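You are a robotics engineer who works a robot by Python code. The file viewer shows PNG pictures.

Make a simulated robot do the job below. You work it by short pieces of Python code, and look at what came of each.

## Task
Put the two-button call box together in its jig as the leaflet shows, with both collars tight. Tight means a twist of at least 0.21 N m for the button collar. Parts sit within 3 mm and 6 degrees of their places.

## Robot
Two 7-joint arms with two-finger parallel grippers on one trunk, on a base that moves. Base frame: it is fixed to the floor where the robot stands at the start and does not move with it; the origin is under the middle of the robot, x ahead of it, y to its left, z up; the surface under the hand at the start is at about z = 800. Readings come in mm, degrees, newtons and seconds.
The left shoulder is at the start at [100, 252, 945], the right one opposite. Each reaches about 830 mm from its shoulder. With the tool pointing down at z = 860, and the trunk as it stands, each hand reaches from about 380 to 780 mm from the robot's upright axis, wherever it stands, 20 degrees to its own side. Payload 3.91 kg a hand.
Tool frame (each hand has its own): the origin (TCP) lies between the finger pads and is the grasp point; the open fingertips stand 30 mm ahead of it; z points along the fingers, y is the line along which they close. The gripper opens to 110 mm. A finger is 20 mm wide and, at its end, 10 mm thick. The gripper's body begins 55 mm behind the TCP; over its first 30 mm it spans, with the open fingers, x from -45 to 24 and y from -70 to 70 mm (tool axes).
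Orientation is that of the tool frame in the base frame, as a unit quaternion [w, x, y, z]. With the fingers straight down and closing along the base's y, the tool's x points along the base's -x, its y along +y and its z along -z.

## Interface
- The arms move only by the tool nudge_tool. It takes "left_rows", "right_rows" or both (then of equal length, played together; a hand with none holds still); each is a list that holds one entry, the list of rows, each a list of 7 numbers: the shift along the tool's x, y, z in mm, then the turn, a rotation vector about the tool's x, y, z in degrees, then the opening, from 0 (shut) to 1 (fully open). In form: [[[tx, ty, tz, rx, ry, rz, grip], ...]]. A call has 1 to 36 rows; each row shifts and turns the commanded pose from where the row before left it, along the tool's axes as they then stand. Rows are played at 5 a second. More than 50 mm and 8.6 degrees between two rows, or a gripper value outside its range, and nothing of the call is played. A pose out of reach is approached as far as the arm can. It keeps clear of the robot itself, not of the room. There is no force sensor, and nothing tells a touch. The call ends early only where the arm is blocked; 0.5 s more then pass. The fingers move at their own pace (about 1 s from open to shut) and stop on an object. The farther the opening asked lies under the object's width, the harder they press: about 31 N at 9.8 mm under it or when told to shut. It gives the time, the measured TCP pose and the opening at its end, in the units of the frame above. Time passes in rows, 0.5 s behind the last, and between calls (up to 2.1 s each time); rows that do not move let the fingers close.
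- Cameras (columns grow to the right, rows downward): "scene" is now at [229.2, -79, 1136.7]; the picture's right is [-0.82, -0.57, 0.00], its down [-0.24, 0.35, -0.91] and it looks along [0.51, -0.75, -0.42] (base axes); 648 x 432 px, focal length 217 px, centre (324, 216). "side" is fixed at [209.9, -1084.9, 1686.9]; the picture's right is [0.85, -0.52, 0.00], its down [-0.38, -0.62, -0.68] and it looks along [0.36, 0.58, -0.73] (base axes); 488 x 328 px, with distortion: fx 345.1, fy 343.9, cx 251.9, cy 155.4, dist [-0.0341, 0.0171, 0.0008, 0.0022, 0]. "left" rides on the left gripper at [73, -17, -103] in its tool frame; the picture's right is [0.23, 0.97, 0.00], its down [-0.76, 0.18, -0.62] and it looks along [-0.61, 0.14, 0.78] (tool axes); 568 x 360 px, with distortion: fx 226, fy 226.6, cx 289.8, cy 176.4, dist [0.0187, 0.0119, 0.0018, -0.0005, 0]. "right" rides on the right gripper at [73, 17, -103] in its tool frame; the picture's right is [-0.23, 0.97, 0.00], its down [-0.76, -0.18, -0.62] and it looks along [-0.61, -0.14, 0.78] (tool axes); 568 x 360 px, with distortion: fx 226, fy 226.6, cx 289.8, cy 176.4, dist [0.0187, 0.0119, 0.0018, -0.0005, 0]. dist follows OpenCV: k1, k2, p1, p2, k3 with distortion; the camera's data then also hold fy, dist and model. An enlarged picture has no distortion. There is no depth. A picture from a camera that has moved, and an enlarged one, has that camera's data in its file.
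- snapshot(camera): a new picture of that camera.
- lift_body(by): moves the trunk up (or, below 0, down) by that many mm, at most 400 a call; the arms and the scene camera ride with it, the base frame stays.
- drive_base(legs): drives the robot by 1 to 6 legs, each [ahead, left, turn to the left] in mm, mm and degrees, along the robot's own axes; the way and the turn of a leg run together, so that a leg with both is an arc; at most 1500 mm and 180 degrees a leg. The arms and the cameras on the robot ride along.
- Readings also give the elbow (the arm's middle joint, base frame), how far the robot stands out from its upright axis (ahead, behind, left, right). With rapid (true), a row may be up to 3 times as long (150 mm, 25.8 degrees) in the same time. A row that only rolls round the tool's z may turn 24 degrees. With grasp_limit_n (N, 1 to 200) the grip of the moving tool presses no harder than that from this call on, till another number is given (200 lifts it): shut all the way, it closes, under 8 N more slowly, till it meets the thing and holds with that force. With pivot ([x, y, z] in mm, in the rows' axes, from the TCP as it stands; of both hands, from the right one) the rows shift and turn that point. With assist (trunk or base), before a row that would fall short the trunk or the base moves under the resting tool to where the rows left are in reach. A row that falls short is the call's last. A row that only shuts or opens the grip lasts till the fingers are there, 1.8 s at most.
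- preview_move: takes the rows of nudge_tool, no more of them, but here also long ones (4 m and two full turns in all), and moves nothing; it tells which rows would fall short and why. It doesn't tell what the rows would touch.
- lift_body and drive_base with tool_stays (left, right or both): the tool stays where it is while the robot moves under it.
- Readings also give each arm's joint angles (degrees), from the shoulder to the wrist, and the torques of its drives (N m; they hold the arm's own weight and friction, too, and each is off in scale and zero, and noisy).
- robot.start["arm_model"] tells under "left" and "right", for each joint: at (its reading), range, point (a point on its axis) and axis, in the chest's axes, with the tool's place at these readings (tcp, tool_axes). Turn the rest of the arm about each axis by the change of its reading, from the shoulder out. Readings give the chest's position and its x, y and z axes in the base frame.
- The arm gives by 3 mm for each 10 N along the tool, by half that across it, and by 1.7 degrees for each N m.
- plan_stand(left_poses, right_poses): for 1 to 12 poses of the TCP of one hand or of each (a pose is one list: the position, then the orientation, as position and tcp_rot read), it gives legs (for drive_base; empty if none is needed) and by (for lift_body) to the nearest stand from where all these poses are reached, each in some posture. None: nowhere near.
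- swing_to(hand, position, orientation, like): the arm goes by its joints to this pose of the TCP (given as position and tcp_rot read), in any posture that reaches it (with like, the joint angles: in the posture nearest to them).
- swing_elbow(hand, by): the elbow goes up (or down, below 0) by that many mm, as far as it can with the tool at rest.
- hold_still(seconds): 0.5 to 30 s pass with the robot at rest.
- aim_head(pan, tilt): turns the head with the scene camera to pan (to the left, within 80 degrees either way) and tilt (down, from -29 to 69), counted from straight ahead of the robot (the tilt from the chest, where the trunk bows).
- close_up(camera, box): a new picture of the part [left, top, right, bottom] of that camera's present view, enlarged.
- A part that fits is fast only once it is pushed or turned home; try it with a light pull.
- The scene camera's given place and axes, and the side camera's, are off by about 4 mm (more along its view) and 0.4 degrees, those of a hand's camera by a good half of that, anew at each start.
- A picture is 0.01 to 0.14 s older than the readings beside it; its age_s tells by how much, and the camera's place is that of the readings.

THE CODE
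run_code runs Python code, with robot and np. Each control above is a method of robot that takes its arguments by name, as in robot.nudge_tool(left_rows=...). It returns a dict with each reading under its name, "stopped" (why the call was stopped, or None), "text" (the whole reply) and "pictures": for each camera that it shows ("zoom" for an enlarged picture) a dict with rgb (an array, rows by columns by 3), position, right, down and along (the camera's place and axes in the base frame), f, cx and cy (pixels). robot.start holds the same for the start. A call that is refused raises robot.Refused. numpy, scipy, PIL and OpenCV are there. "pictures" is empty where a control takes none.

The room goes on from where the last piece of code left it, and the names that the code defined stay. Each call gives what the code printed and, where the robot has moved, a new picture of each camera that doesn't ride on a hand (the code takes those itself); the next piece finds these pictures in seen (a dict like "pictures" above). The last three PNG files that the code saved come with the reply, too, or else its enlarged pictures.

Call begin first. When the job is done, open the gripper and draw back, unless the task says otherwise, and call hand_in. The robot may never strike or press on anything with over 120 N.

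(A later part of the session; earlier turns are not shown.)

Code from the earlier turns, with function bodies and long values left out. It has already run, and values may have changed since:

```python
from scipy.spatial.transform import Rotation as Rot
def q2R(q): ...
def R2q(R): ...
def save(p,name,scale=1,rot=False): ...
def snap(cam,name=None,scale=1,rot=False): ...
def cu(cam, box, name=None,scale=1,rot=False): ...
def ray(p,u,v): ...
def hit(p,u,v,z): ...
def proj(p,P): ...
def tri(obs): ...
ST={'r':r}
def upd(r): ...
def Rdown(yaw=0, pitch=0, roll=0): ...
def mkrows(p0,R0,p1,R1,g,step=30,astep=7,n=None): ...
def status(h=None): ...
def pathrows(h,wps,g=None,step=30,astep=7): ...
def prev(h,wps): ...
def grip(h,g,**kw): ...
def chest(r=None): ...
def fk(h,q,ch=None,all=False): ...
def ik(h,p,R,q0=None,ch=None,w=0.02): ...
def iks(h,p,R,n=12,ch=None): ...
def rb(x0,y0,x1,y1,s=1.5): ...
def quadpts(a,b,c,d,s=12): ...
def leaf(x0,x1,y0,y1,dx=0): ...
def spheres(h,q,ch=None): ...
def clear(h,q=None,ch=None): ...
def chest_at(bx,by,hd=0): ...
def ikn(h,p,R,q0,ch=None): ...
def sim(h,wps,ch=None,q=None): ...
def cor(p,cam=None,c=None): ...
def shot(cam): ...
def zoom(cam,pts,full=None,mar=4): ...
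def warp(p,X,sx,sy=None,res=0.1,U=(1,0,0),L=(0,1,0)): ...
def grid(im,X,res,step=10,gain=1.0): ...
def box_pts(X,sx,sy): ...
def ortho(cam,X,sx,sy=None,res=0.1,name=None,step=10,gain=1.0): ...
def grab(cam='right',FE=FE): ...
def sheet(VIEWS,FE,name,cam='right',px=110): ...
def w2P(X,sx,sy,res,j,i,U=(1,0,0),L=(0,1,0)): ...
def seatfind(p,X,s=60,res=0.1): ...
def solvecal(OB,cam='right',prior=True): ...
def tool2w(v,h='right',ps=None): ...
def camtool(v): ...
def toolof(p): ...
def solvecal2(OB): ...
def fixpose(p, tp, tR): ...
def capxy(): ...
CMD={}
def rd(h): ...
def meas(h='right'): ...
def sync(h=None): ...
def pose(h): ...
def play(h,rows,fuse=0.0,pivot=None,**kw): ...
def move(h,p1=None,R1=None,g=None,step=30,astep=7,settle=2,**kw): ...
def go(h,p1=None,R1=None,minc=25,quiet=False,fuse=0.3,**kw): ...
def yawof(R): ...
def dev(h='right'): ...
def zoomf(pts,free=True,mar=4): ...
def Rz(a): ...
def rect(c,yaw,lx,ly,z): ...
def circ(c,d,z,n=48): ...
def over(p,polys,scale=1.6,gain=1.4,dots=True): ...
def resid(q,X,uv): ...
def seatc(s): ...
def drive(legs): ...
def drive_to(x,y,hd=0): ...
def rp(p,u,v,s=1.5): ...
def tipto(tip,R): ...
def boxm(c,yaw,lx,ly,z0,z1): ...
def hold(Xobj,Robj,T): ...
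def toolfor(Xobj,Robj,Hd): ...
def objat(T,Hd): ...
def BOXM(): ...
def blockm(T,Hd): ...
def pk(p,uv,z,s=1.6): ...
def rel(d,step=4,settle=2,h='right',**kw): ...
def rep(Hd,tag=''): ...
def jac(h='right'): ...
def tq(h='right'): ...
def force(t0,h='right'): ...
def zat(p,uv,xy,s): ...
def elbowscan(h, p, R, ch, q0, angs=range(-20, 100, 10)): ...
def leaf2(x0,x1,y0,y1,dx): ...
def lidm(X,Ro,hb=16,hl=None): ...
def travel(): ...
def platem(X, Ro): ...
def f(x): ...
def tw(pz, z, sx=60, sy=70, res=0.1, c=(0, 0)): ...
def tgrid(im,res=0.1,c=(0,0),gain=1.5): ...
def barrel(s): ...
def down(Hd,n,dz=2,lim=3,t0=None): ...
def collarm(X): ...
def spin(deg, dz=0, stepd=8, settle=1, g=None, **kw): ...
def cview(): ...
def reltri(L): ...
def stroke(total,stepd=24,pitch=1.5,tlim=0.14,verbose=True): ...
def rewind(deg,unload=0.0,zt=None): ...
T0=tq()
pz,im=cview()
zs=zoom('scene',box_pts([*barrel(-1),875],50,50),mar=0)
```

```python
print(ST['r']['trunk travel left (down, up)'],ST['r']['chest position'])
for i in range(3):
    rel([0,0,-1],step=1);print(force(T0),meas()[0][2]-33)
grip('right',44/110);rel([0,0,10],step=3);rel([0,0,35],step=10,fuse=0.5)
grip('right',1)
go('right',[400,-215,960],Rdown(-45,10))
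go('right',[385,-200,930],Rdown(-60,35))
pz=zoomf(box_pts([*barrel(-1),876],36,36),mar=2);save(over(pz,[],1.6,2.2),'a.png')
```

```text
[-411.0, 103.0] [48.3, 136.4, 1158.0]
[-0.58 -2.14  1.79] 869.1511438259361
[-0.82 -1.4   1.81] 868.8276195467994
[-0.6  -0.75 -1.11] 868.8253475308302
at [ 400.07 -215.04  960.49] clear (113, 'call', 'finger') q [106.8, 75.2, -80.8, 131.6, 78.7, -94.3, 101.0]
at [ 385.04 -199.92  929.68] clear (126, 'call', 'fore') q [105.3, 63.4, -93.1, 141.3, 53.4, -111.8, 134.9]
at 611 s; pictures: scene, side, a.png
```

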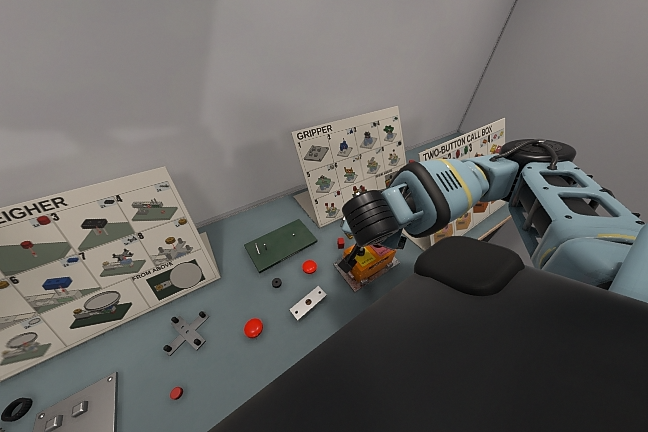

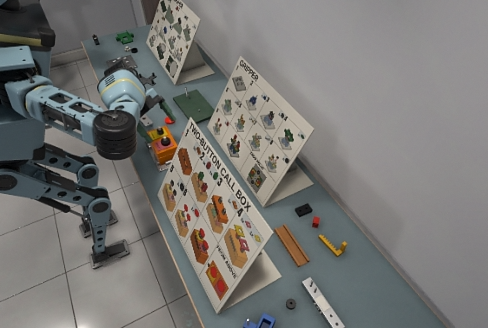

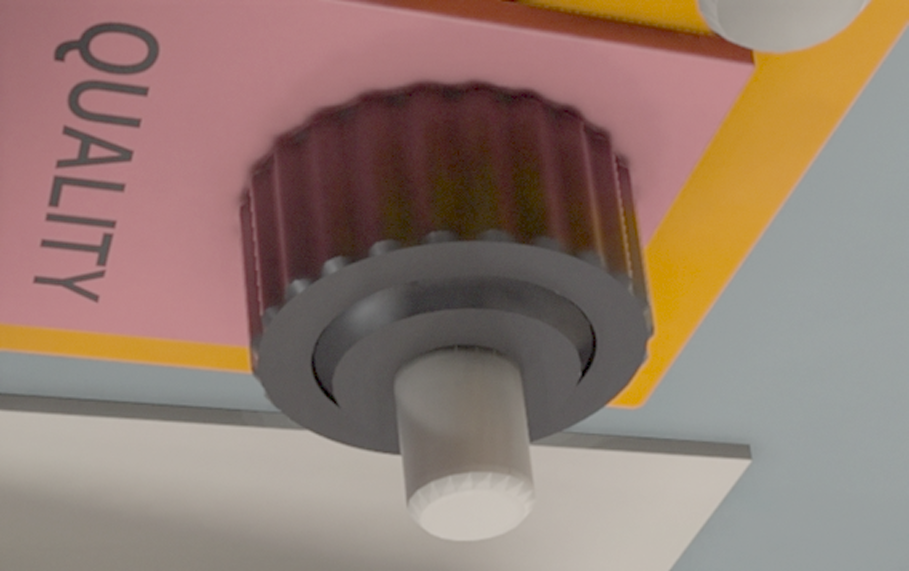

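```python
AX=np.array([389.1,-233.9])
go('right',[395,-220,960],Rdown(-30,10))
go('right',[*AX,950],Rdown(0))
grip('right',42/110)
go('right',[*AX,925],Rdown(90),quiet=True);go('right',[*AX,925],Rdown(150),quiet=True);go('right',[*AX,925],Rdown(185))
go('right',[*AX,868+33],Rdown(185),step=5);print(dev())
T0=tq()
pz=zoomf(box_pts([*AX,885],44,44),mar=2);save(over(pz,[circ(pz['tool'][0],10,894.8,18),circ(pz['tool'][0],22.8,879.5,36)],1.2,2.0),'a.png')
```

```text
at [ 394.94 -220.06  960.33] clear (103, 'call', 'finger') q [110.1, 78.8, -83.8, 133.2, 79.5, -90.1, 84.2]
at [ 389.14 -233.83  950.13] clear (68, 'call', 'rail') q [107.8, 79.8, -82.8, 126.5, 88.6, -90.3, 46.8]
at [ 388.89 -233.91  925.48] clear (65, 'call', 'rail') q [100.8, 79.4, -81.4, 125.9, 84.7, -87.1, -138.0]
at [ 389.32 -233.89  901.01] clear (65, 'call', 'rail') q [97.9, 78.8, -82.8, 125.0, 81.7, -83.9, -137.9]
(array([0.52, 0.02, 0.02]), array([ 0.07,  0.07, -0.26]))
at 627 s; pictures: scene, side, a.png
```

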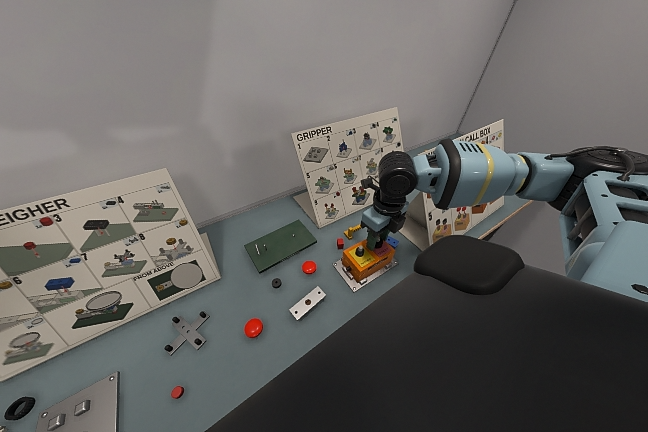

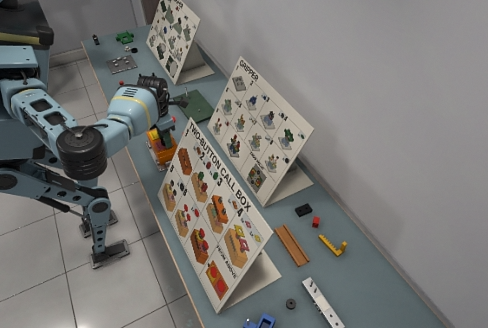

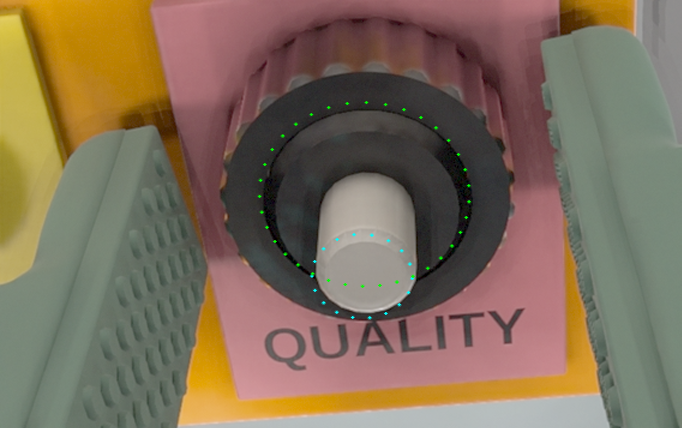

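```python
def stroke(total,stepd=10,pitch=1.5,tlim=0.10,fz=-2,every=1):
    done=0;k=0
    while done<total-1e-6:
        s=min(stepd,total-done);F=force(T0);dzc=0.5 if F[2]>fz+1.5 else (-0.5 if F[2]<fz-4 else 0)
        r=spin(s,dz=pitch*s/360+dzc,stepd=min(5,s),settle=1);done+=s;k+=1
        if r['stopped']: return 'stopped'
        F=force(T0);t=tq()[6]
        if k%every==0 or t>0.04:
            pm,Rm=meas()
            print(f"{done:.0f} j7 {r['right_joint angles'][6]:.1f} t7 {t:.2f} z {pm[2]-33:.1f} cmd {pose('right')[0][2]-33:.1f} F {F.round(1)} lag {np.degrees(Rot.from_matrix(Rm.T@pose('right')[1]).as_rotvec())[2]:.2f} open {r['right_opening']}")
        if t>tlim: return 'torque'
        if r['right_joint angles'][6]>158: return 'limit'
    return 'end'
grip('right',0,grasp_limit_n=10);print(ST['r']['right_opening'],tq())
print(stroke(290,10,every=3))
zs=zoom('scene',box_pts([*barrel(-1),875],50,50),mar=0);save(zs,'b.png',1.2)
```

```text
31.4 [ 9.92  2.84  7.13  0.8  -0.02 -0.05 -0.04]
30 j7 -108.1 t7 -0.01 z 867.8 cmd 867.4 F [-0.3 -0.2 -2.7] lag -0.08 open 31.4
60 j7 -78.0 t7 0.00 z 867.8 cmd 867.3 F [ 0.7  0.9 -0.7] lag -0.11 open 31.4
90 j7 -47.9 t7 -0.01 z 867.8 cmd 867.1 F [ 0.6  0.3 -0.7] lag -0.03 open 31.4
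120 j7 -18.1 t7 0.01 z 867.4 cmd 866.5 F [ 0.2  0.3 -3.1] lag 0.04 open 31.4
150 j7 11.8 t7 0.03 z 867.7 cmd 866.4 F [-0.   0.1 -3.6] lag 0.20 open 31.4
170 j7 31.8 t7 0.07 z 867.2 cmd 866.3 F [ 0.3 -0.  -3.1] lag 0.12 open 31.4
180 j7 41.8 t7 0.09 z 867.5 cmd 866.3 F [-0.4 -0.3 -3.3] lag 0.20 open 31.4
190 j7 51.8 t7 0.13 z 867.7 cmd 866.2 F [-0.8 -0.8  0.3] lag 0.02 open 31.4
torque
at 642 s; pictures: scene, side, b.png
```

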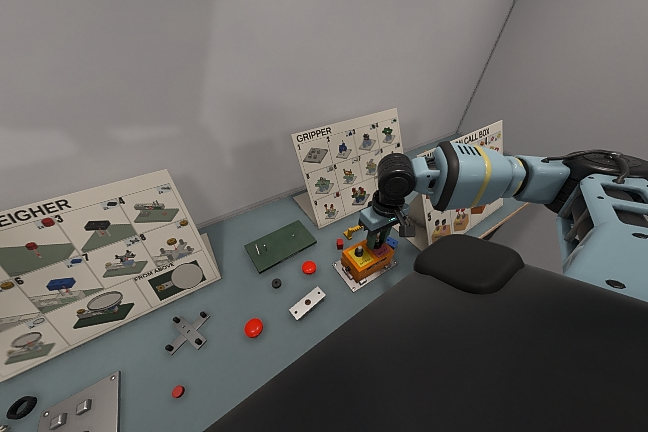

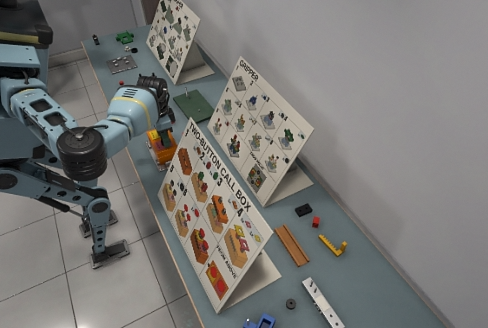

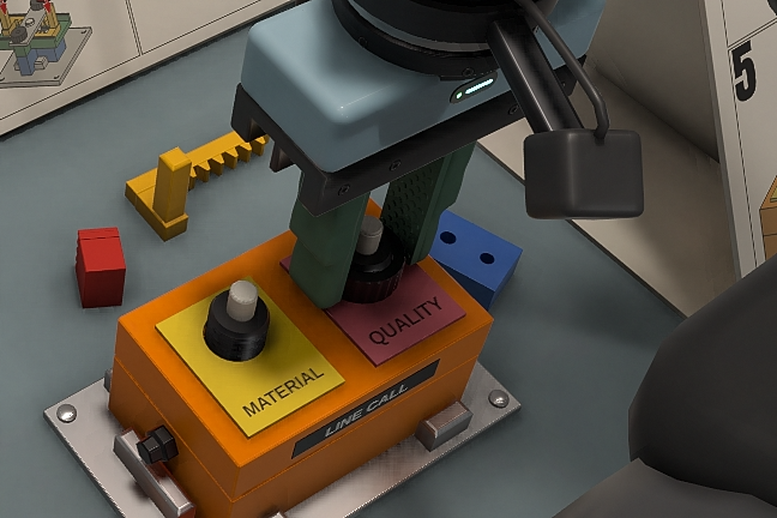

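```python
def t7(n=4):
    v=[tq()[6]]
    for i in range(n-1): upd(robot.hold_still(seconds=0.5));v.append(tq()[6])
    return np.mean(v),v
grip('right',0,grasp_limit_n=22);print(ST['r']['right_opening'],t7())
def tighten(target,n=16,s=6):
    for i in range(n):
        F=force(T0);dzc=0.5 if F[2]>-0.5 else (-0.5 if F[2]<-6 else 0)
        r=spin(s,dz=dzc,stepd=3,settle=1);m,v=t7(3)
        print(r['right_joint angles'][6],round(m,3),v,force(T0).round(1),r['right_opening'])
        if m>=target or r['right_joint angles'][6]>160: break
tighten(0.19)
pz=zoomf(box_pts([384,-222,866],84,90),mar=2);X=[384,-215,866]
save(grid(warp(pz,X,90,110,0.15),X,0.15,10,1.3),'a.png')
```

```text
31.2 (np.float64(-0.045000000000000005), [np.float64(-0.04), np.float64(-0.06), np.float64(-0.04), np.float64(-0.04)])
57.7 0.113 [np.float64(0.17), np.float64(0.11), np.float64(0.06)] [-0.8 -0.8 -1.3] 31.2
63.4 0.157 [np.float64(0.21), np.float64(0.16), np.float64(0.1)] [-0.9 -0.8 -1.6] 31.2
69.5 0.19 [np.float64(0.25), np.float64(0.19), np.float64(0.13)] [-1.5 -0.8 -1.8] 31.2
at 649 s; pictures: scene, side, a.png
```

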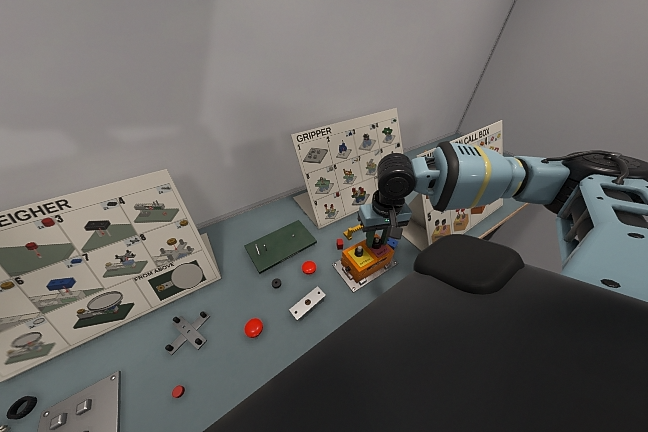

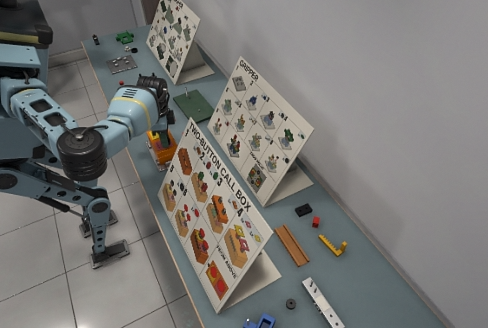

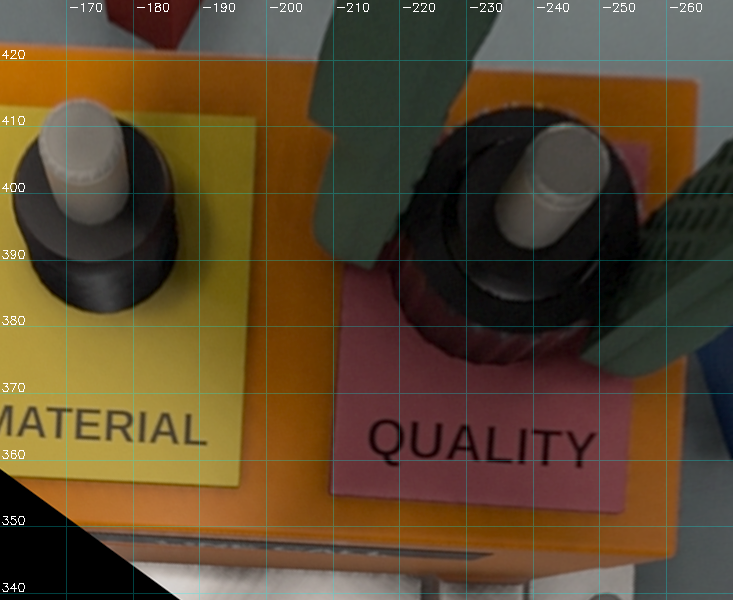

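```python
za=zoomf(tool2w(box_pts([0,0,25],40,44)),mar=2)
for i in range(2):
    r=spin(4,stepd=2,settle=1);t=tq()[6];print(r['right_joint angles'][6],t,force(T0).round(1),r['right_opening'])
    if t>=0.29: break
zb=zoomf(tool2w(box_pts([0,0,25],40,44)),mar=2)
save(np.hstack([tgrid(tw(p,22,46,44,0.08),0.08,gain=2.3) for p in (za,zb)]),'a.png')
```

```text
73.3 0.22 [-1.4 -0.7 -2.6] 31.2
77.4 0.25 [-1.5 -1.6  0.6] 31.0
at 651 s; pictures: scene, side, a.png
```

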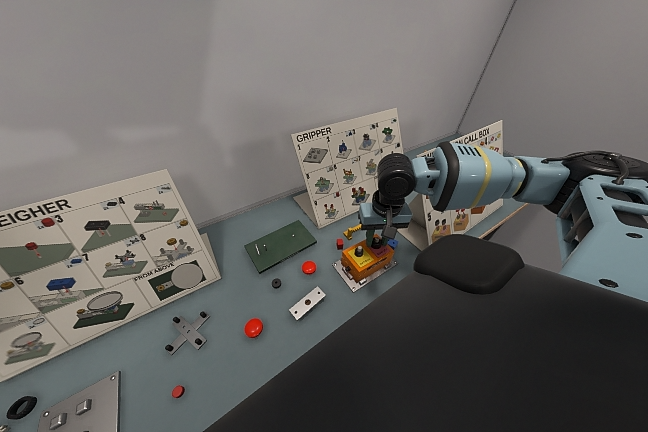

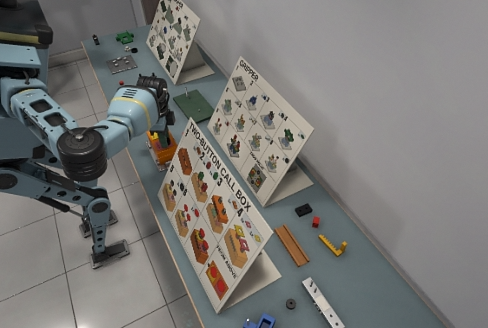

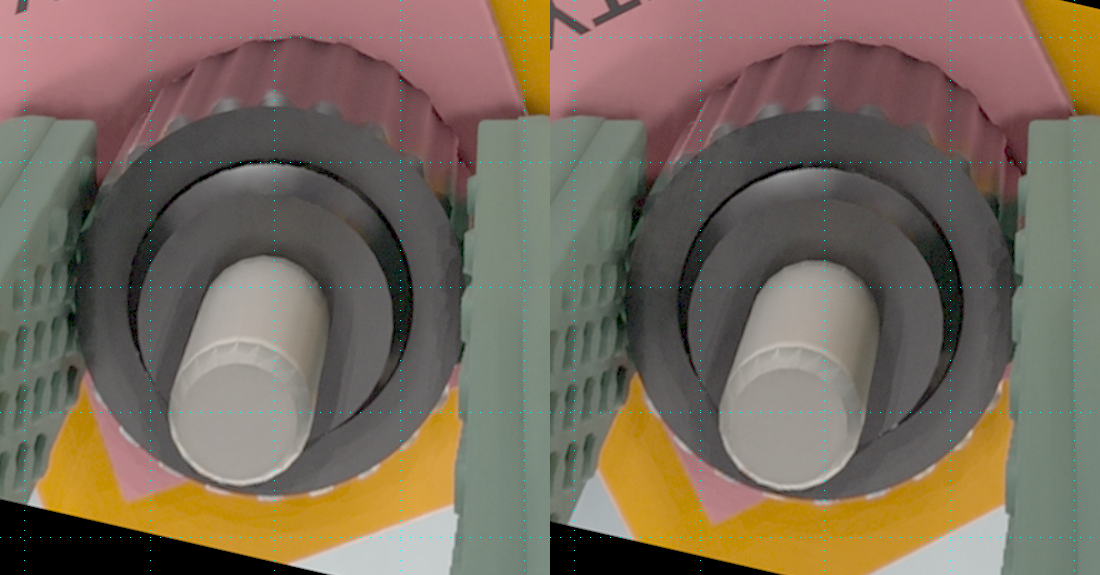

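```python
grip('right',0,grasp_limit_n=200)
for i in range(5):
    F=force(T0);dzc=0.5 if F[2]>-0.5 else 0
    r=spin(6,dz=dzc,stepd=3,settle=1);t=tq()[6];print(r['right_joint angles'][6],t,force(T0).round(1),r['right_opening'])
    if t>=0.31: break
```

```text
83.5 0.33 [-1.7 -2.5 -2.1] 31.1
at 652 s; pictures: scene, side
```

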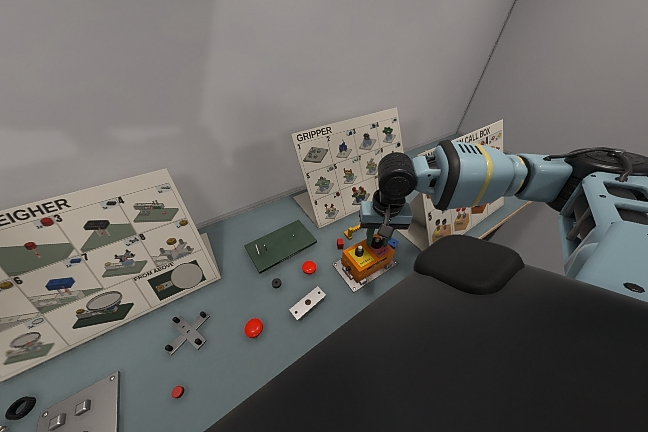

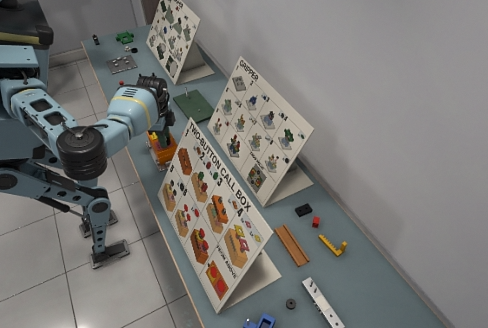

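```python
grip('right',44/110);rel([0,0,10],step=3);rel([0,0,45],step=12,fuse=0.5);grip('right',1)
go('right',[392,-205,955],Rdown(0,0))
pz=zoomf(box_pts([386,-205,865],80,125));X=[386,-205,866.5]
save(grid(warp(pz,X,84,130,0.15),X,0.15,10,1.3),'b.png')
travel()
print(ST['r']['left_position'],ST['r']['left_elbow'],ST['r']['stands out'])
upd(robot.aim_head(pan=75,tilt=20));print(ST['r']['head pan, tilt'])
```

```text
at [ 391.96 -205.25  954.79] clear (97, 'call', 'rail') q [100.2, 75.2, -72.9, 128.0, 88.0, -94.0, 52.4]
at [ 431.41  -47.67 1175.4 ] clear (181, 'call', 'upper') q [140.9, 44.6, -79.2, 116.6, 105.6, -102.7, 74.8]
[382.5, 517.6, 1170.6] [170.8, 704.8, 1170.7] [454.0, 287.0, 642.0, 534.0]
[74.9, 19.9]
at 663 s; pictures: scene, side, b.png
```

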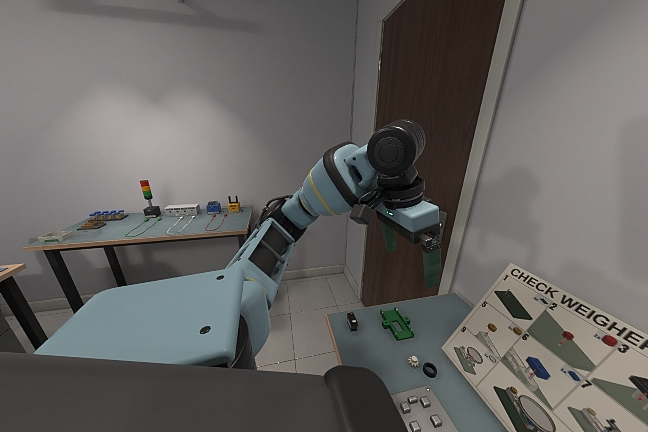

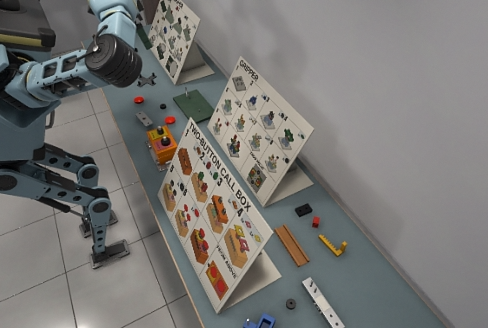

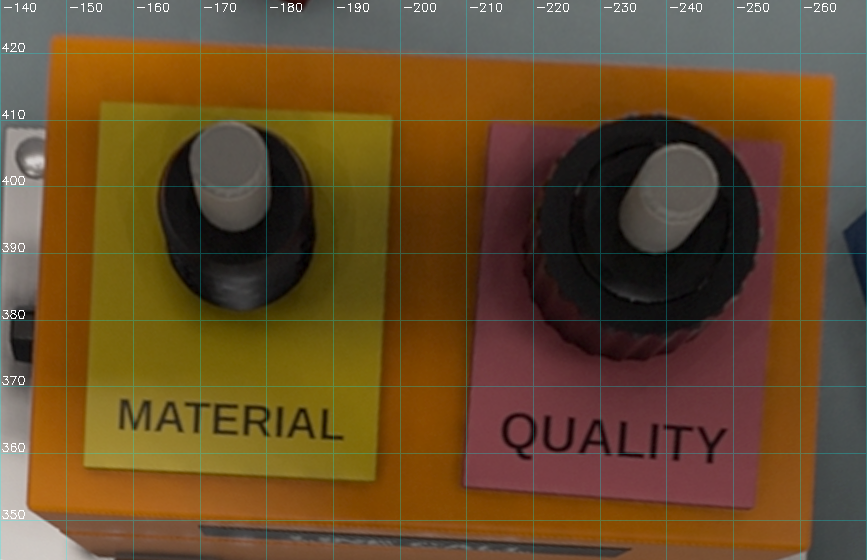

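```python
print(hit(seen['scene'],75,310,0),hit(seen['scene'],40,345,0),hit(seen['scene'],20,266,800))
BC=np.array([384.8,-205.3]);BY=-3.0
drive_to(20,640)
upd(robot.aim_head(pan=-10,tilt=45));
go('right',[480,500,1050],Rdown(0,5))
go('right',[505,514,920],Rdown(0,5))
CV=[zoomf(box_pts([512,514,808],100,130))]
X=[512,514,812]
save(grid(warp(CV[0],X,110,140,0.18),X,0.18,10,1.8),'b.png')
```

```text
[-1509.96  2158.24     0.  ] [-1489.19  1815.21     0.  ] [-1002.13  1429.21   800.  ]
base [21.7, 638.1, -0.0] None R [ 444.72  447.7  1175.05] L [ 399.  1014.4 1168.7] (273, 'weigh', 'finger') (457, 'wall', 'finger')
at [ 479.62  500.18 1050.2 ] clear (185, 'weigh', 'finger') q [127.2, 36.0, -87.2, 111.6, 97.3, -94.0, 76.1]
at [504.61 514.31 920.11] clear (99, 'weigh', 'finger') q [115.3, 32.7, -95.2, 107.3, 82.9, -83.3, 75.1]
at 674 s; pictures: scene, side, b.png
```

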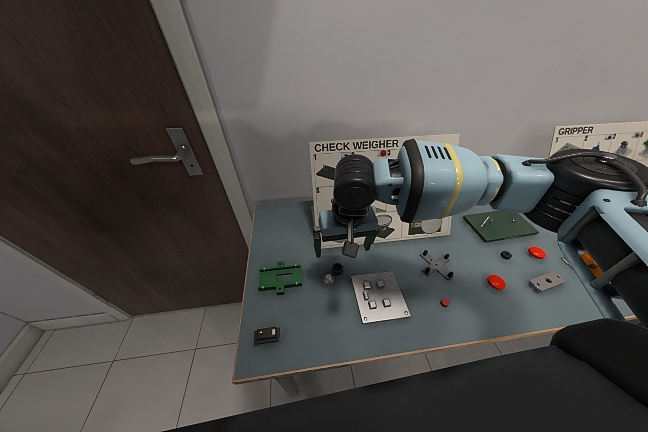

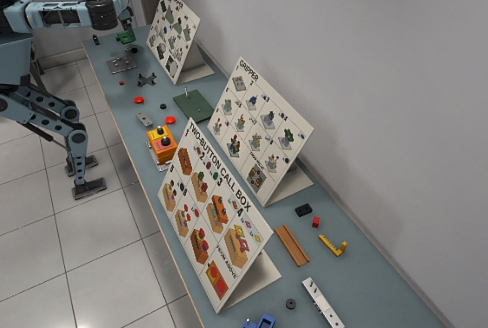

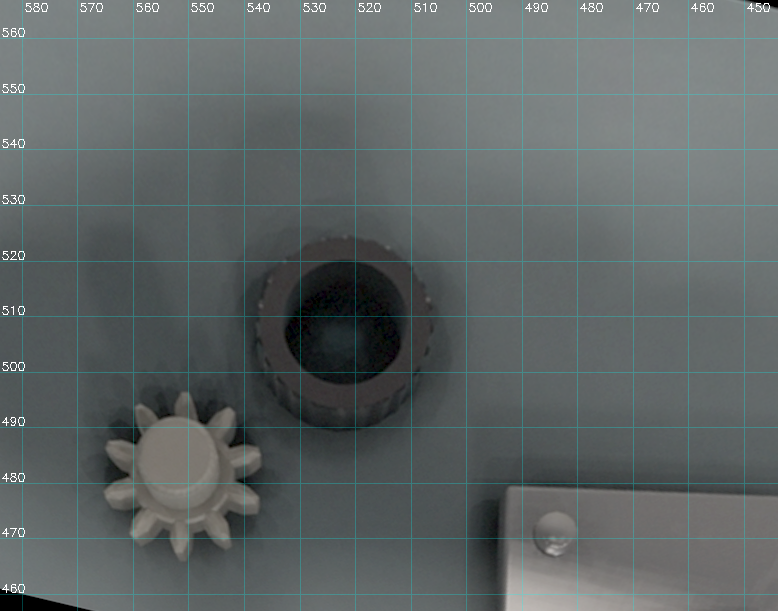

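```python
Cc=np.array([508.8,521.6]);R=Rdown(-25)
grip('right',41/110)
go('right',tipto([*Cc,860],R),R)
go('right',tipto([*Cc,822],R),R,step=10)
pz=zoomf(box_pts([*Cc,808],60,76));save(over(pz,collarm([*Cc,800]),1.4,2.0),'a.png');print(dev())
```

```text
at [508.71 521.91 890.13] clear (72, 'weigh', 'finger') q [110.7, 29.7, -95.2, 100.7, 84.3, -83.4, 96.5]
at [508.82 521.56 852.47] clear (54, 'weigh', 'finger') q [107.7, 29.4, -95.9, 99.6, 80.8, -81.4, 96.1]
(array([ 0.05, -0.09,  1.1 ]), array([-0.03,  0.  ,  0.  ]))
at 678 s; pictures: scene, side, a.png
```

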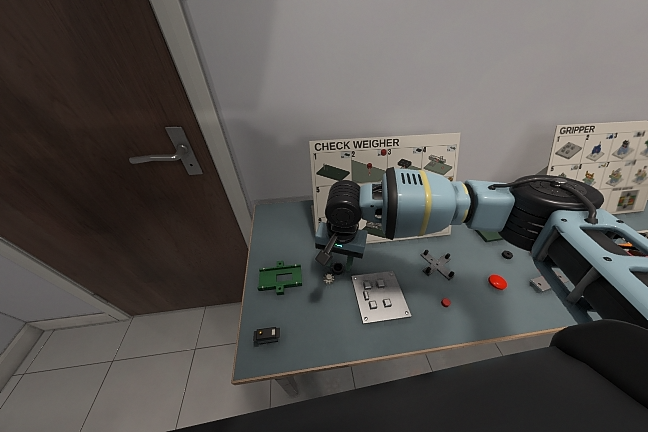

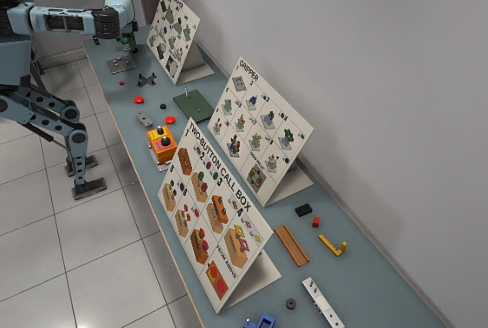

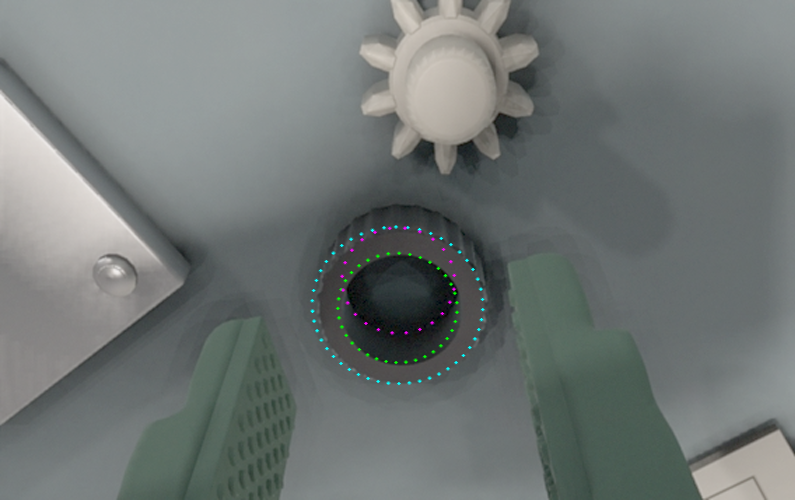

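```python
Cc=Cc+(R@np.array([-0.4,0.4,0]))[:2]
go('right',tipto([*Cc,802.8],R),R,step=5,fuse=0);print(dev())
grip('right',36/110)
r=grip('right',0,grasp_limit_n=8);print(r['right_opening']);r=grip('right',0,grasp_limit_n=200);print(r['right_opening'],dev())
rel([0,0,15],step=3);rel([0,0,40],step=10,fuse=0.3);print(ST['r']['right_opening'])
pz=zoomf(tool2w(box_pts([0,0,25],44,50)))
save(tgrid(tw(pz,21,46,50,0.07),0.07,gain=2.2),'a.png')
```

```text
at [509.33 521.79 832.8 ] clear (47, 'weigh', 'finger') q [105.6, 28.9, -96.6, 98.1, 79.0, -79.9, 95.7]
(array([-0.47,  0.31,  0.16]), array([-0.13,  0.08,  0.02]))
30.7
30.5 (array([-0.53,  0.4 ,  0.16]), array([-0.13,  0.08,  0.02]))
30.5
at 684 s; pictures: scene, side, a.png
```

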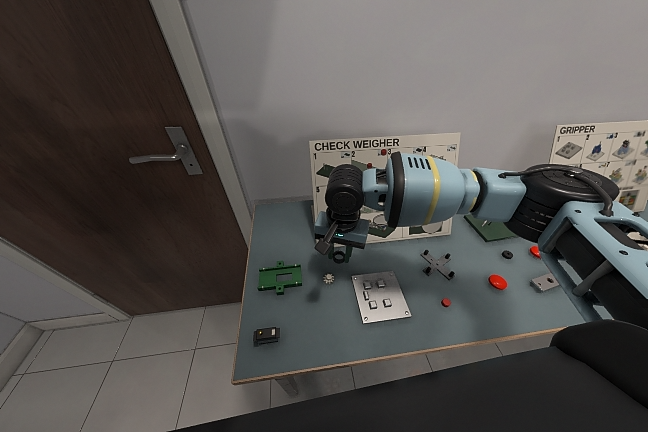

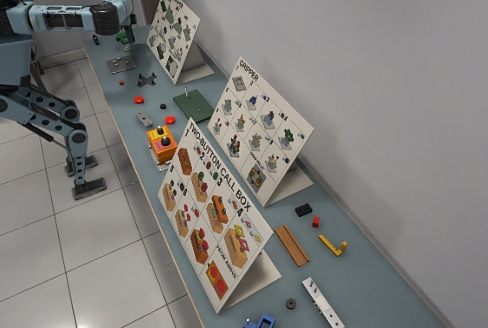

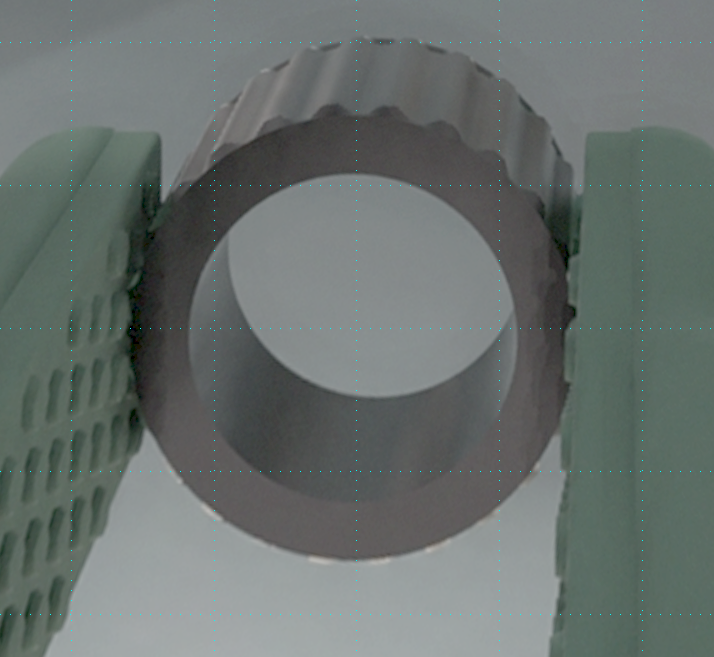

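```python
HC=(np.array([-0.55,-0.2,32.8]),np.array([[-1,0,0],[0,1,0],[0,0,-1.]]))
go('right',[480,500,1000],Rdown(0,5))
go('right',[445,455,1175],Rdown(0,14))
drive_to(10,150)
upd(robot.aim_head(pan=-35,tilt=45));
go('right',[420,-130,1080],Rdown(0,5))
go('right',[*barrel(1),990],Rdown(0))
go('right',[*barrel(1),940],Rdown(0),step=15)
pz=zoomf(box_pts([*barrel(1),890],60,70));save(over(pz,lidm([*BC,842.8],Rz(BY))[1:],1.4),'a.png');print(ST['r']['right_opening'])
```

```text
at [ 480.18  500.19 1000.37] clear (159, 'weigh', 'finger') q [122.2, 36.5, -87.7, 113.5, 91.6, -92.3, 76.8]
at [ 445.23  454.58 1175.03] clear (272, 'weigh', 'finger') q [141.1, 43.6, -78.8, 116.0, 105.8, -103.1, 74.6]
base [11.0, 143.9, 0.0] None R [ 432.2   -35.87 1174.43] L [ 385.   523.1 1168.2] (180, 'call', 'upper') (320, 'weigh', 'finger')
at [ 419.89 -129.73 1079.69] clear (163, 'call', 'fore') q [129.8, 61.4, -81.6, 123.5, 102.1, -100.8, 63.4]
at [ 392.45 -176.74  990.03] clear (129, 'call', 'rail') q [120.3, 72.2, -87.6, 128.7, 94.9, -94.2, 56.6]
at [ 392.45 -176.6   940.33] clear (120, 'call', 'fore') q [114.0, 72.4, -90.3, 128.9, 87.9, -88.5, 56.5]
30.5
at 698 s; pictures: scene, side, a.png
```

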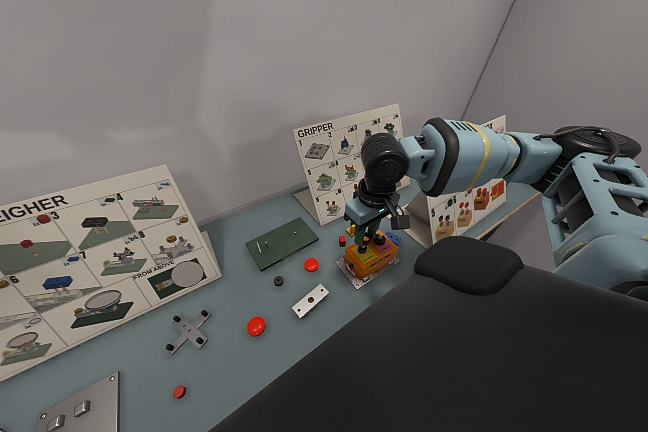

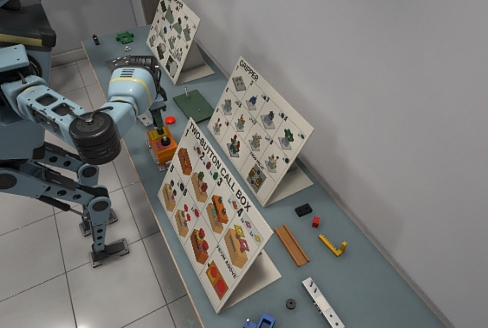

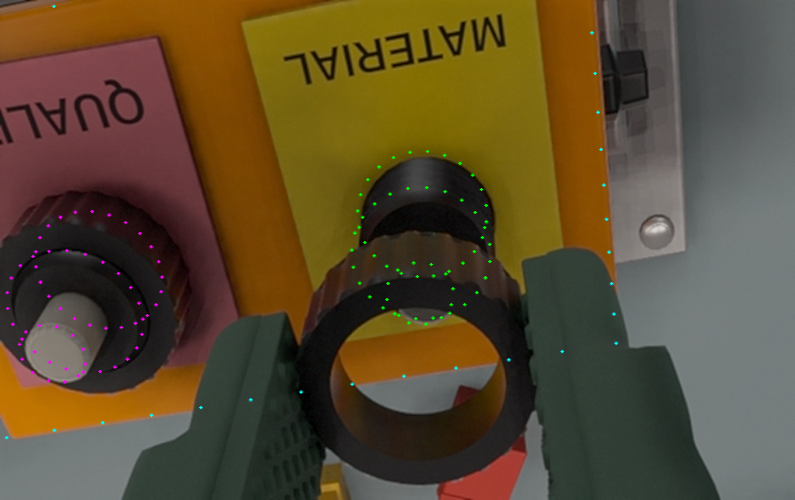

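```python
AX=barrel(1)+[0.1,0.7]
go('right',[*AX,884.5+33],Rdown(0),step=6)
def cview():
    pz=zoomf(box_pts([*AX,888],40,40),mar=2);tp,tR=pz['tool'];X,Ro=objat(pz['tool'],HC)
    return pz,over(pz,[circ(tp,10,tp[2]-22.5,18),circ(X,22.8,X[2]+12,36)],1.0,2.0)
p1,im1=cview()
spin(-90,settle=2);print(ST['r']['right_joint angles'],tq(),clear('right'),dev())
p2,im2=cview()
save(np.hstack([im1,im2]),'a.png',1.1)
```

```text
at [ 392.11 -175.77  917.75] clear (113, 'call', 'fore') q [112.3, 71.9, -93.5, 128.2, 85.2, -85.1, 56.5]
[116.3, 71.9, -96.3, 128.5, 86.2, -85.0, -33.4] [11.34 -0.59  7.14  0.42  0.11 -0.12 -0.01] [(105, 'call', 'cam'), (153, 'grip', 'finger')] (array([-0.26,  0.69, -0.44]), array([0.09, 0.19, 0.17]))
at 702 s; pictures: scene, side, a.png
```

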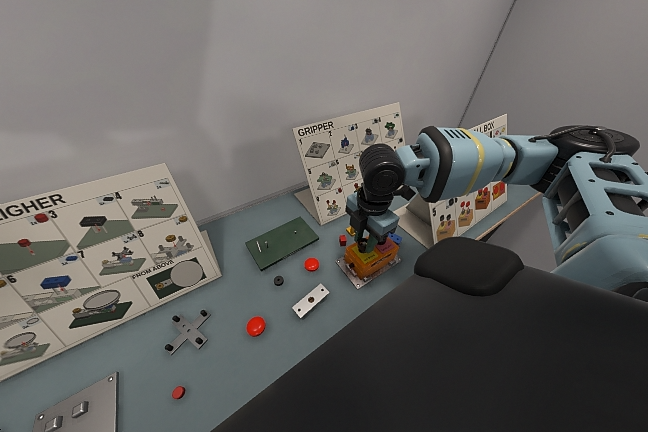

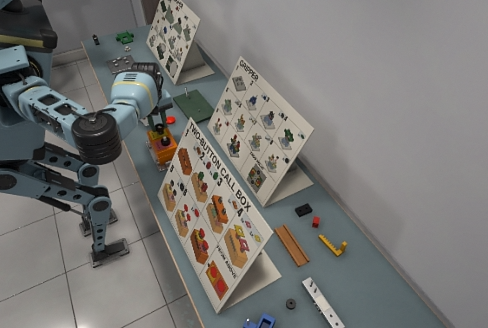

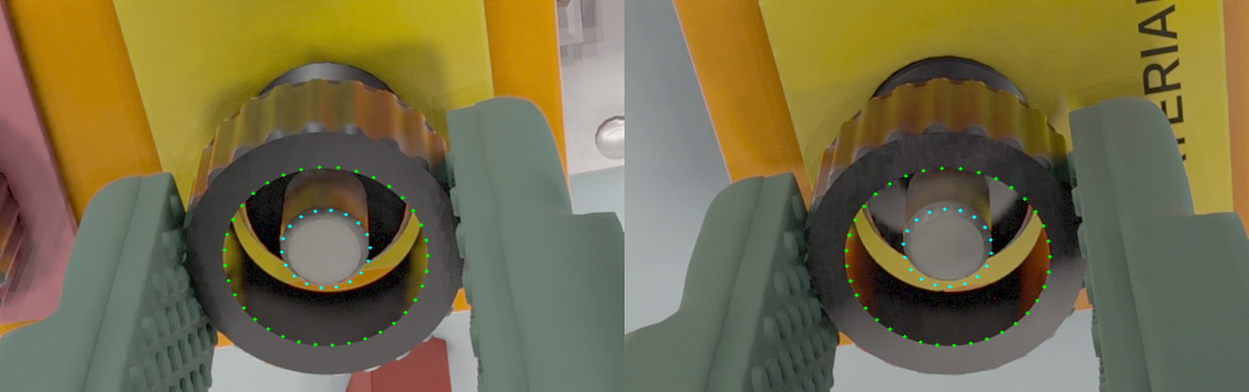

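```python
d=reltri([(p1,324.5/1.1,248.5/1.1),(p2,946.5/1.1-568,241.5/1.1)]);print(d)
spin(-100,settle=2)
o=-(pose('right')[1]@HC[0])[:2]*0.8
rel([d[0]+o[0],d[1]+o[1],-1.5]);print(ST['r']['right_joint angles'])
p3,im1=cview();T0=tq()
down(HC,12,1.5,3.0)
p4,im2=cview();save(np.hstack([im1,im2]),'a.png',1.1)
```

```text
[  0.18  -0.33 -23.56]
[114.2, 71.9, -95.5, 128.2, 85.2, -84.5, -133.4]
882.0 882.6 [-0.16 -0.52  0.35]
880.5 880.9 [-0.17 -0.29  0.98]
879.0 878.8 [-0.05 -0.76  0.03]
877.5 877.5 [-0.09  0.03  0.21]
876.0 876.8 [-0.33 -0.7   0.82]
874.5 875.3 [-0.32 -0.37  0.77]
873.0 873.3 [-0.38 -0.42  0.47]
871.5 872.1 [-0.08 -0.26  0.47]
870.0 871.3 [ 0.12 -1.14 -0.47]
868.5 871.4 [ 1.71 -1.68 -4.04]
at 715 s; pictures: scene, side, a.png
```

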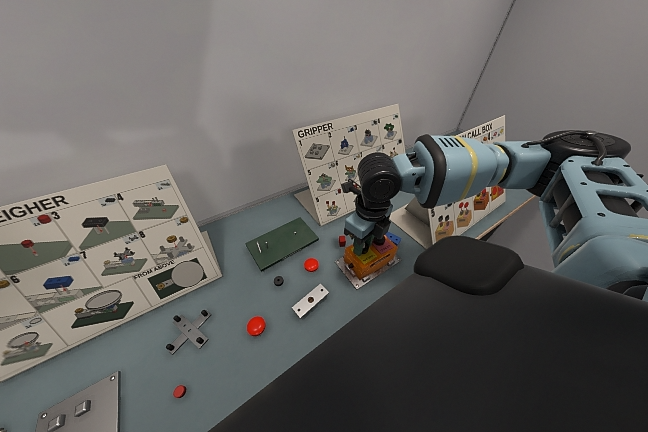

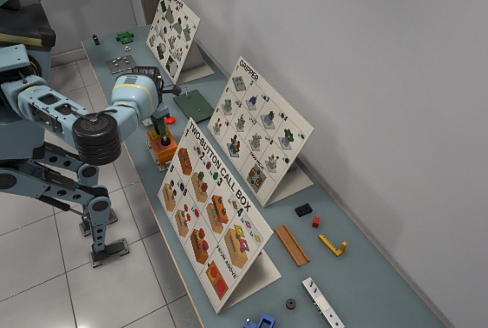

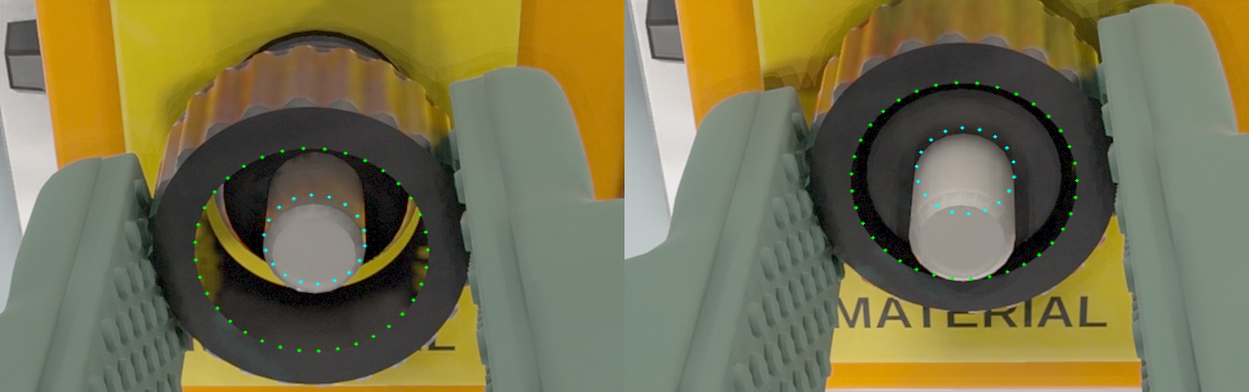

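```python
rel([-o[0]/2,-o[1]/2,0])
grip('right',0,grasp_limit_n=10)
print(stroke(288,24,fz=-4,every=3))
def rewind(deg,zt):
    grip('right',41/110)
    r=spin(-deg/2,stepd=16,settle=2);d1=dev()[0]
    r=spin(-deg/2,stepd=16,settle=2);d2=dev()[0];p,R=pose('right');CMD['right']=(p+[0,0,(d1[2]+d2[2])/2],R)
    rel([0,0,zt+33-pose('right')[0][2]],step=1)
    print('rewound',r['right_joint angles'],r['stopped'],'t7',tq()[6],d1,d2,pose('right')[0])
    t0=tq();grip('right',0,grasp_limit_n=10);print('open',ST['r']['right_opening'],'t7',tq()[6]);return t0
rel([0,0,1.5],step=1)
T0=rewind(288,869.8)
pz,im1=cview()
print(stroke(288,24,every=3))
pz,im2=cview();save(np.hstack([im1,im2]),'a.png',1.1)
zs=zoom('scene',box_pts([*AX,875],50,50),mar=0);save(zs,'b.png',1.2)
```

```text
72 j7 -61.6 t7 -0.03 z 871.0 cmd 868.0 F [-0.9 -0.3 -3.5] lag 0.09 open 30.6
144 j7 10.3 t7 -0.02 z 870.7 cmd 867.2 F [ 0.  -0.8 -5.4] lag 0.27 open 30.6
216 j7 82.7 t7 -0.01 z 869.6 cmd 866.9 F [-0.7 -0.5 -3.1] lag -0.00 open 30.6
288 j7 154.3 t7 -0.01 z 868.6 cmd 866.6 F [-0.4 -1.5 -2.3] lag 0.04 open 30.5
end
rewound [111.3, 71.3, -95.7, 127.7, 82.8, -83.1, -133.3] None t7 -0.05 [0.66 0.8  1.19] [-0.    1.25  1.48] [ 392.54 -176.16  902.8 ]
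open 31.4 t7 -0.04
72 j7 -61.4 t7 0.01 z 869.8 cmd 868.5 F [-0.7  0.2 -2.9] lag -0.16 open 31.4
144 j7 10.5 t7 0.00 z 869.2 cmd 867.7 F [-0.7 -0.8 -0.2] lag 0.09 open 31.4
216 j7 82.3 t7 0.01 z 868.3 cmd 866.9 F [-0.4 -0.4 -3. ] lag 0.07 open 31.4
288 j7 154.5 t7 0.02 z 868.2 cmd 866.6 F [-0.5 -0.6 -0.4] lag 0.07 open 31.4
end
at 757 s; pictures: scene, side, a.png, b.png
```

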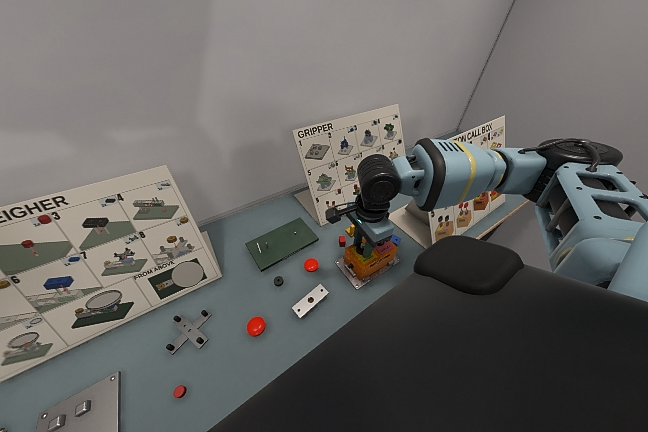

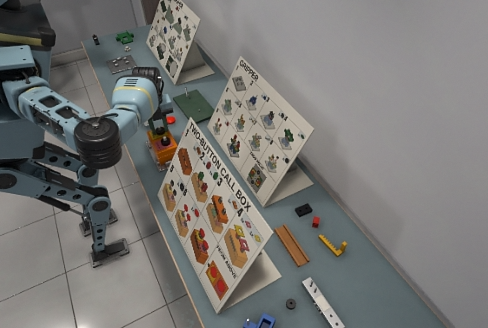

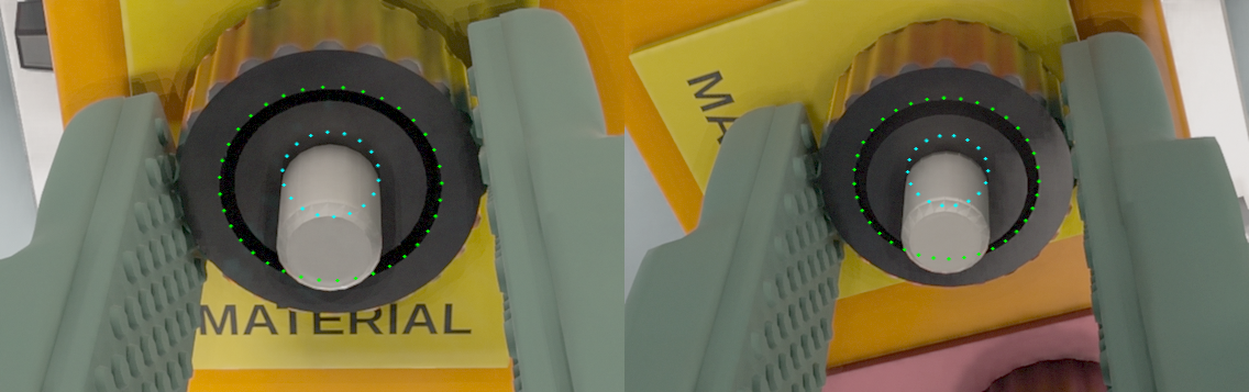

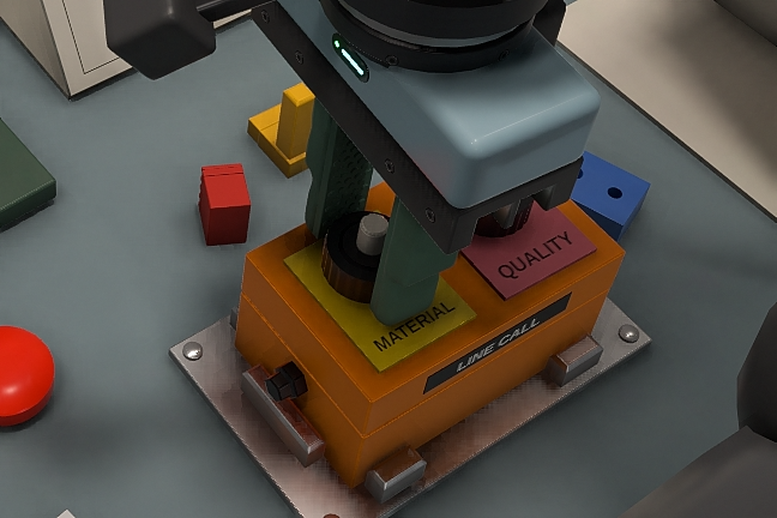

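```python
T0=rewind(288,869.0)
res=stroke(288,16,every=4);print(res)
if res=='end':
    T0=rewind(288,868.2)
    res=stroke(288,10,every=4);print(res)
zs=zoom('scene',box_pts([*AX,875],50,50),mar=0);save(zs,'b.png',1.2)
```

```text
rewound [107.8, 71.5, -93.0, 127.3, 82.1, -83.1, -133.9] None t7 -0.02 [0.51 1.1  2.1 ] [0.65 0.58 1.6 ] [ 392.53 -176.15  902.  ]
open 31.0 t7 -0.06
64 j7 -69.5 t7 0.01 z 868.6 cmd 868.2 F [ 0.4  0.7 -1.2] lag -0.04 open 30.9
128 j7 -5.5 t7 -0.01 z 868.3 cmd 867.0 F [ 0.6  0.6 -3.3] lag -0.05 open 30.9
192 j7 57.9 t7 0.02 z 868.0 cmd 866.7 F [ 2.5 -0.5 -2.2] lag 0.17 open 30.9
256 j7 122.5 t7 0.03 z 868.2 cmd 865.9 F [ 0.8 -0.3 -0.9] lag -0.09 open 30.9
end
rewound [112.5, 71.4, -97.7, 127.5, 82.8, -81.9, -133.5] None t7 -0.05 [1.2  1.12 1.64] [0.12 0.45 0.8 ] [ 392.53 -176.15  901.2 ]
open 31.4 t7 -0.05
40 j7 -93.3 t7 -0.01 z 868.2 cmd 867.5 F [-0.3 -0.7 -2.8] lag -0.10 open 31.4
80 j7 -53.3 t7 0.02 z 868.0 cmd 866.9 F [ 0.7  0.4 -4.5] lag -0.25 open 31.4
120 j7 -13.5 t7 0.02 z 867.7 cmd 866.7 F [-0.3 -0.8 -0. ] lag -0.11 open 31.4
160 j7 26.4 t7 0.00 z 867.4 cmd 866.0 F [-0.4  0.3 -4. ] lag 0.15 open 31.4
180 j7 46.3 t7 0.07 z 867.3 cmd 866.0 F [-0.6  0.  -2.8] lag 0.20 open 31.4
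190 j7 56.4 t7 0.12 z 867.2 cmd 865.9 F [-0.9  0.2 -3.6] lag 0.13 open 31.4
torque
at 806 s; pictures: scene, side, b.png
```

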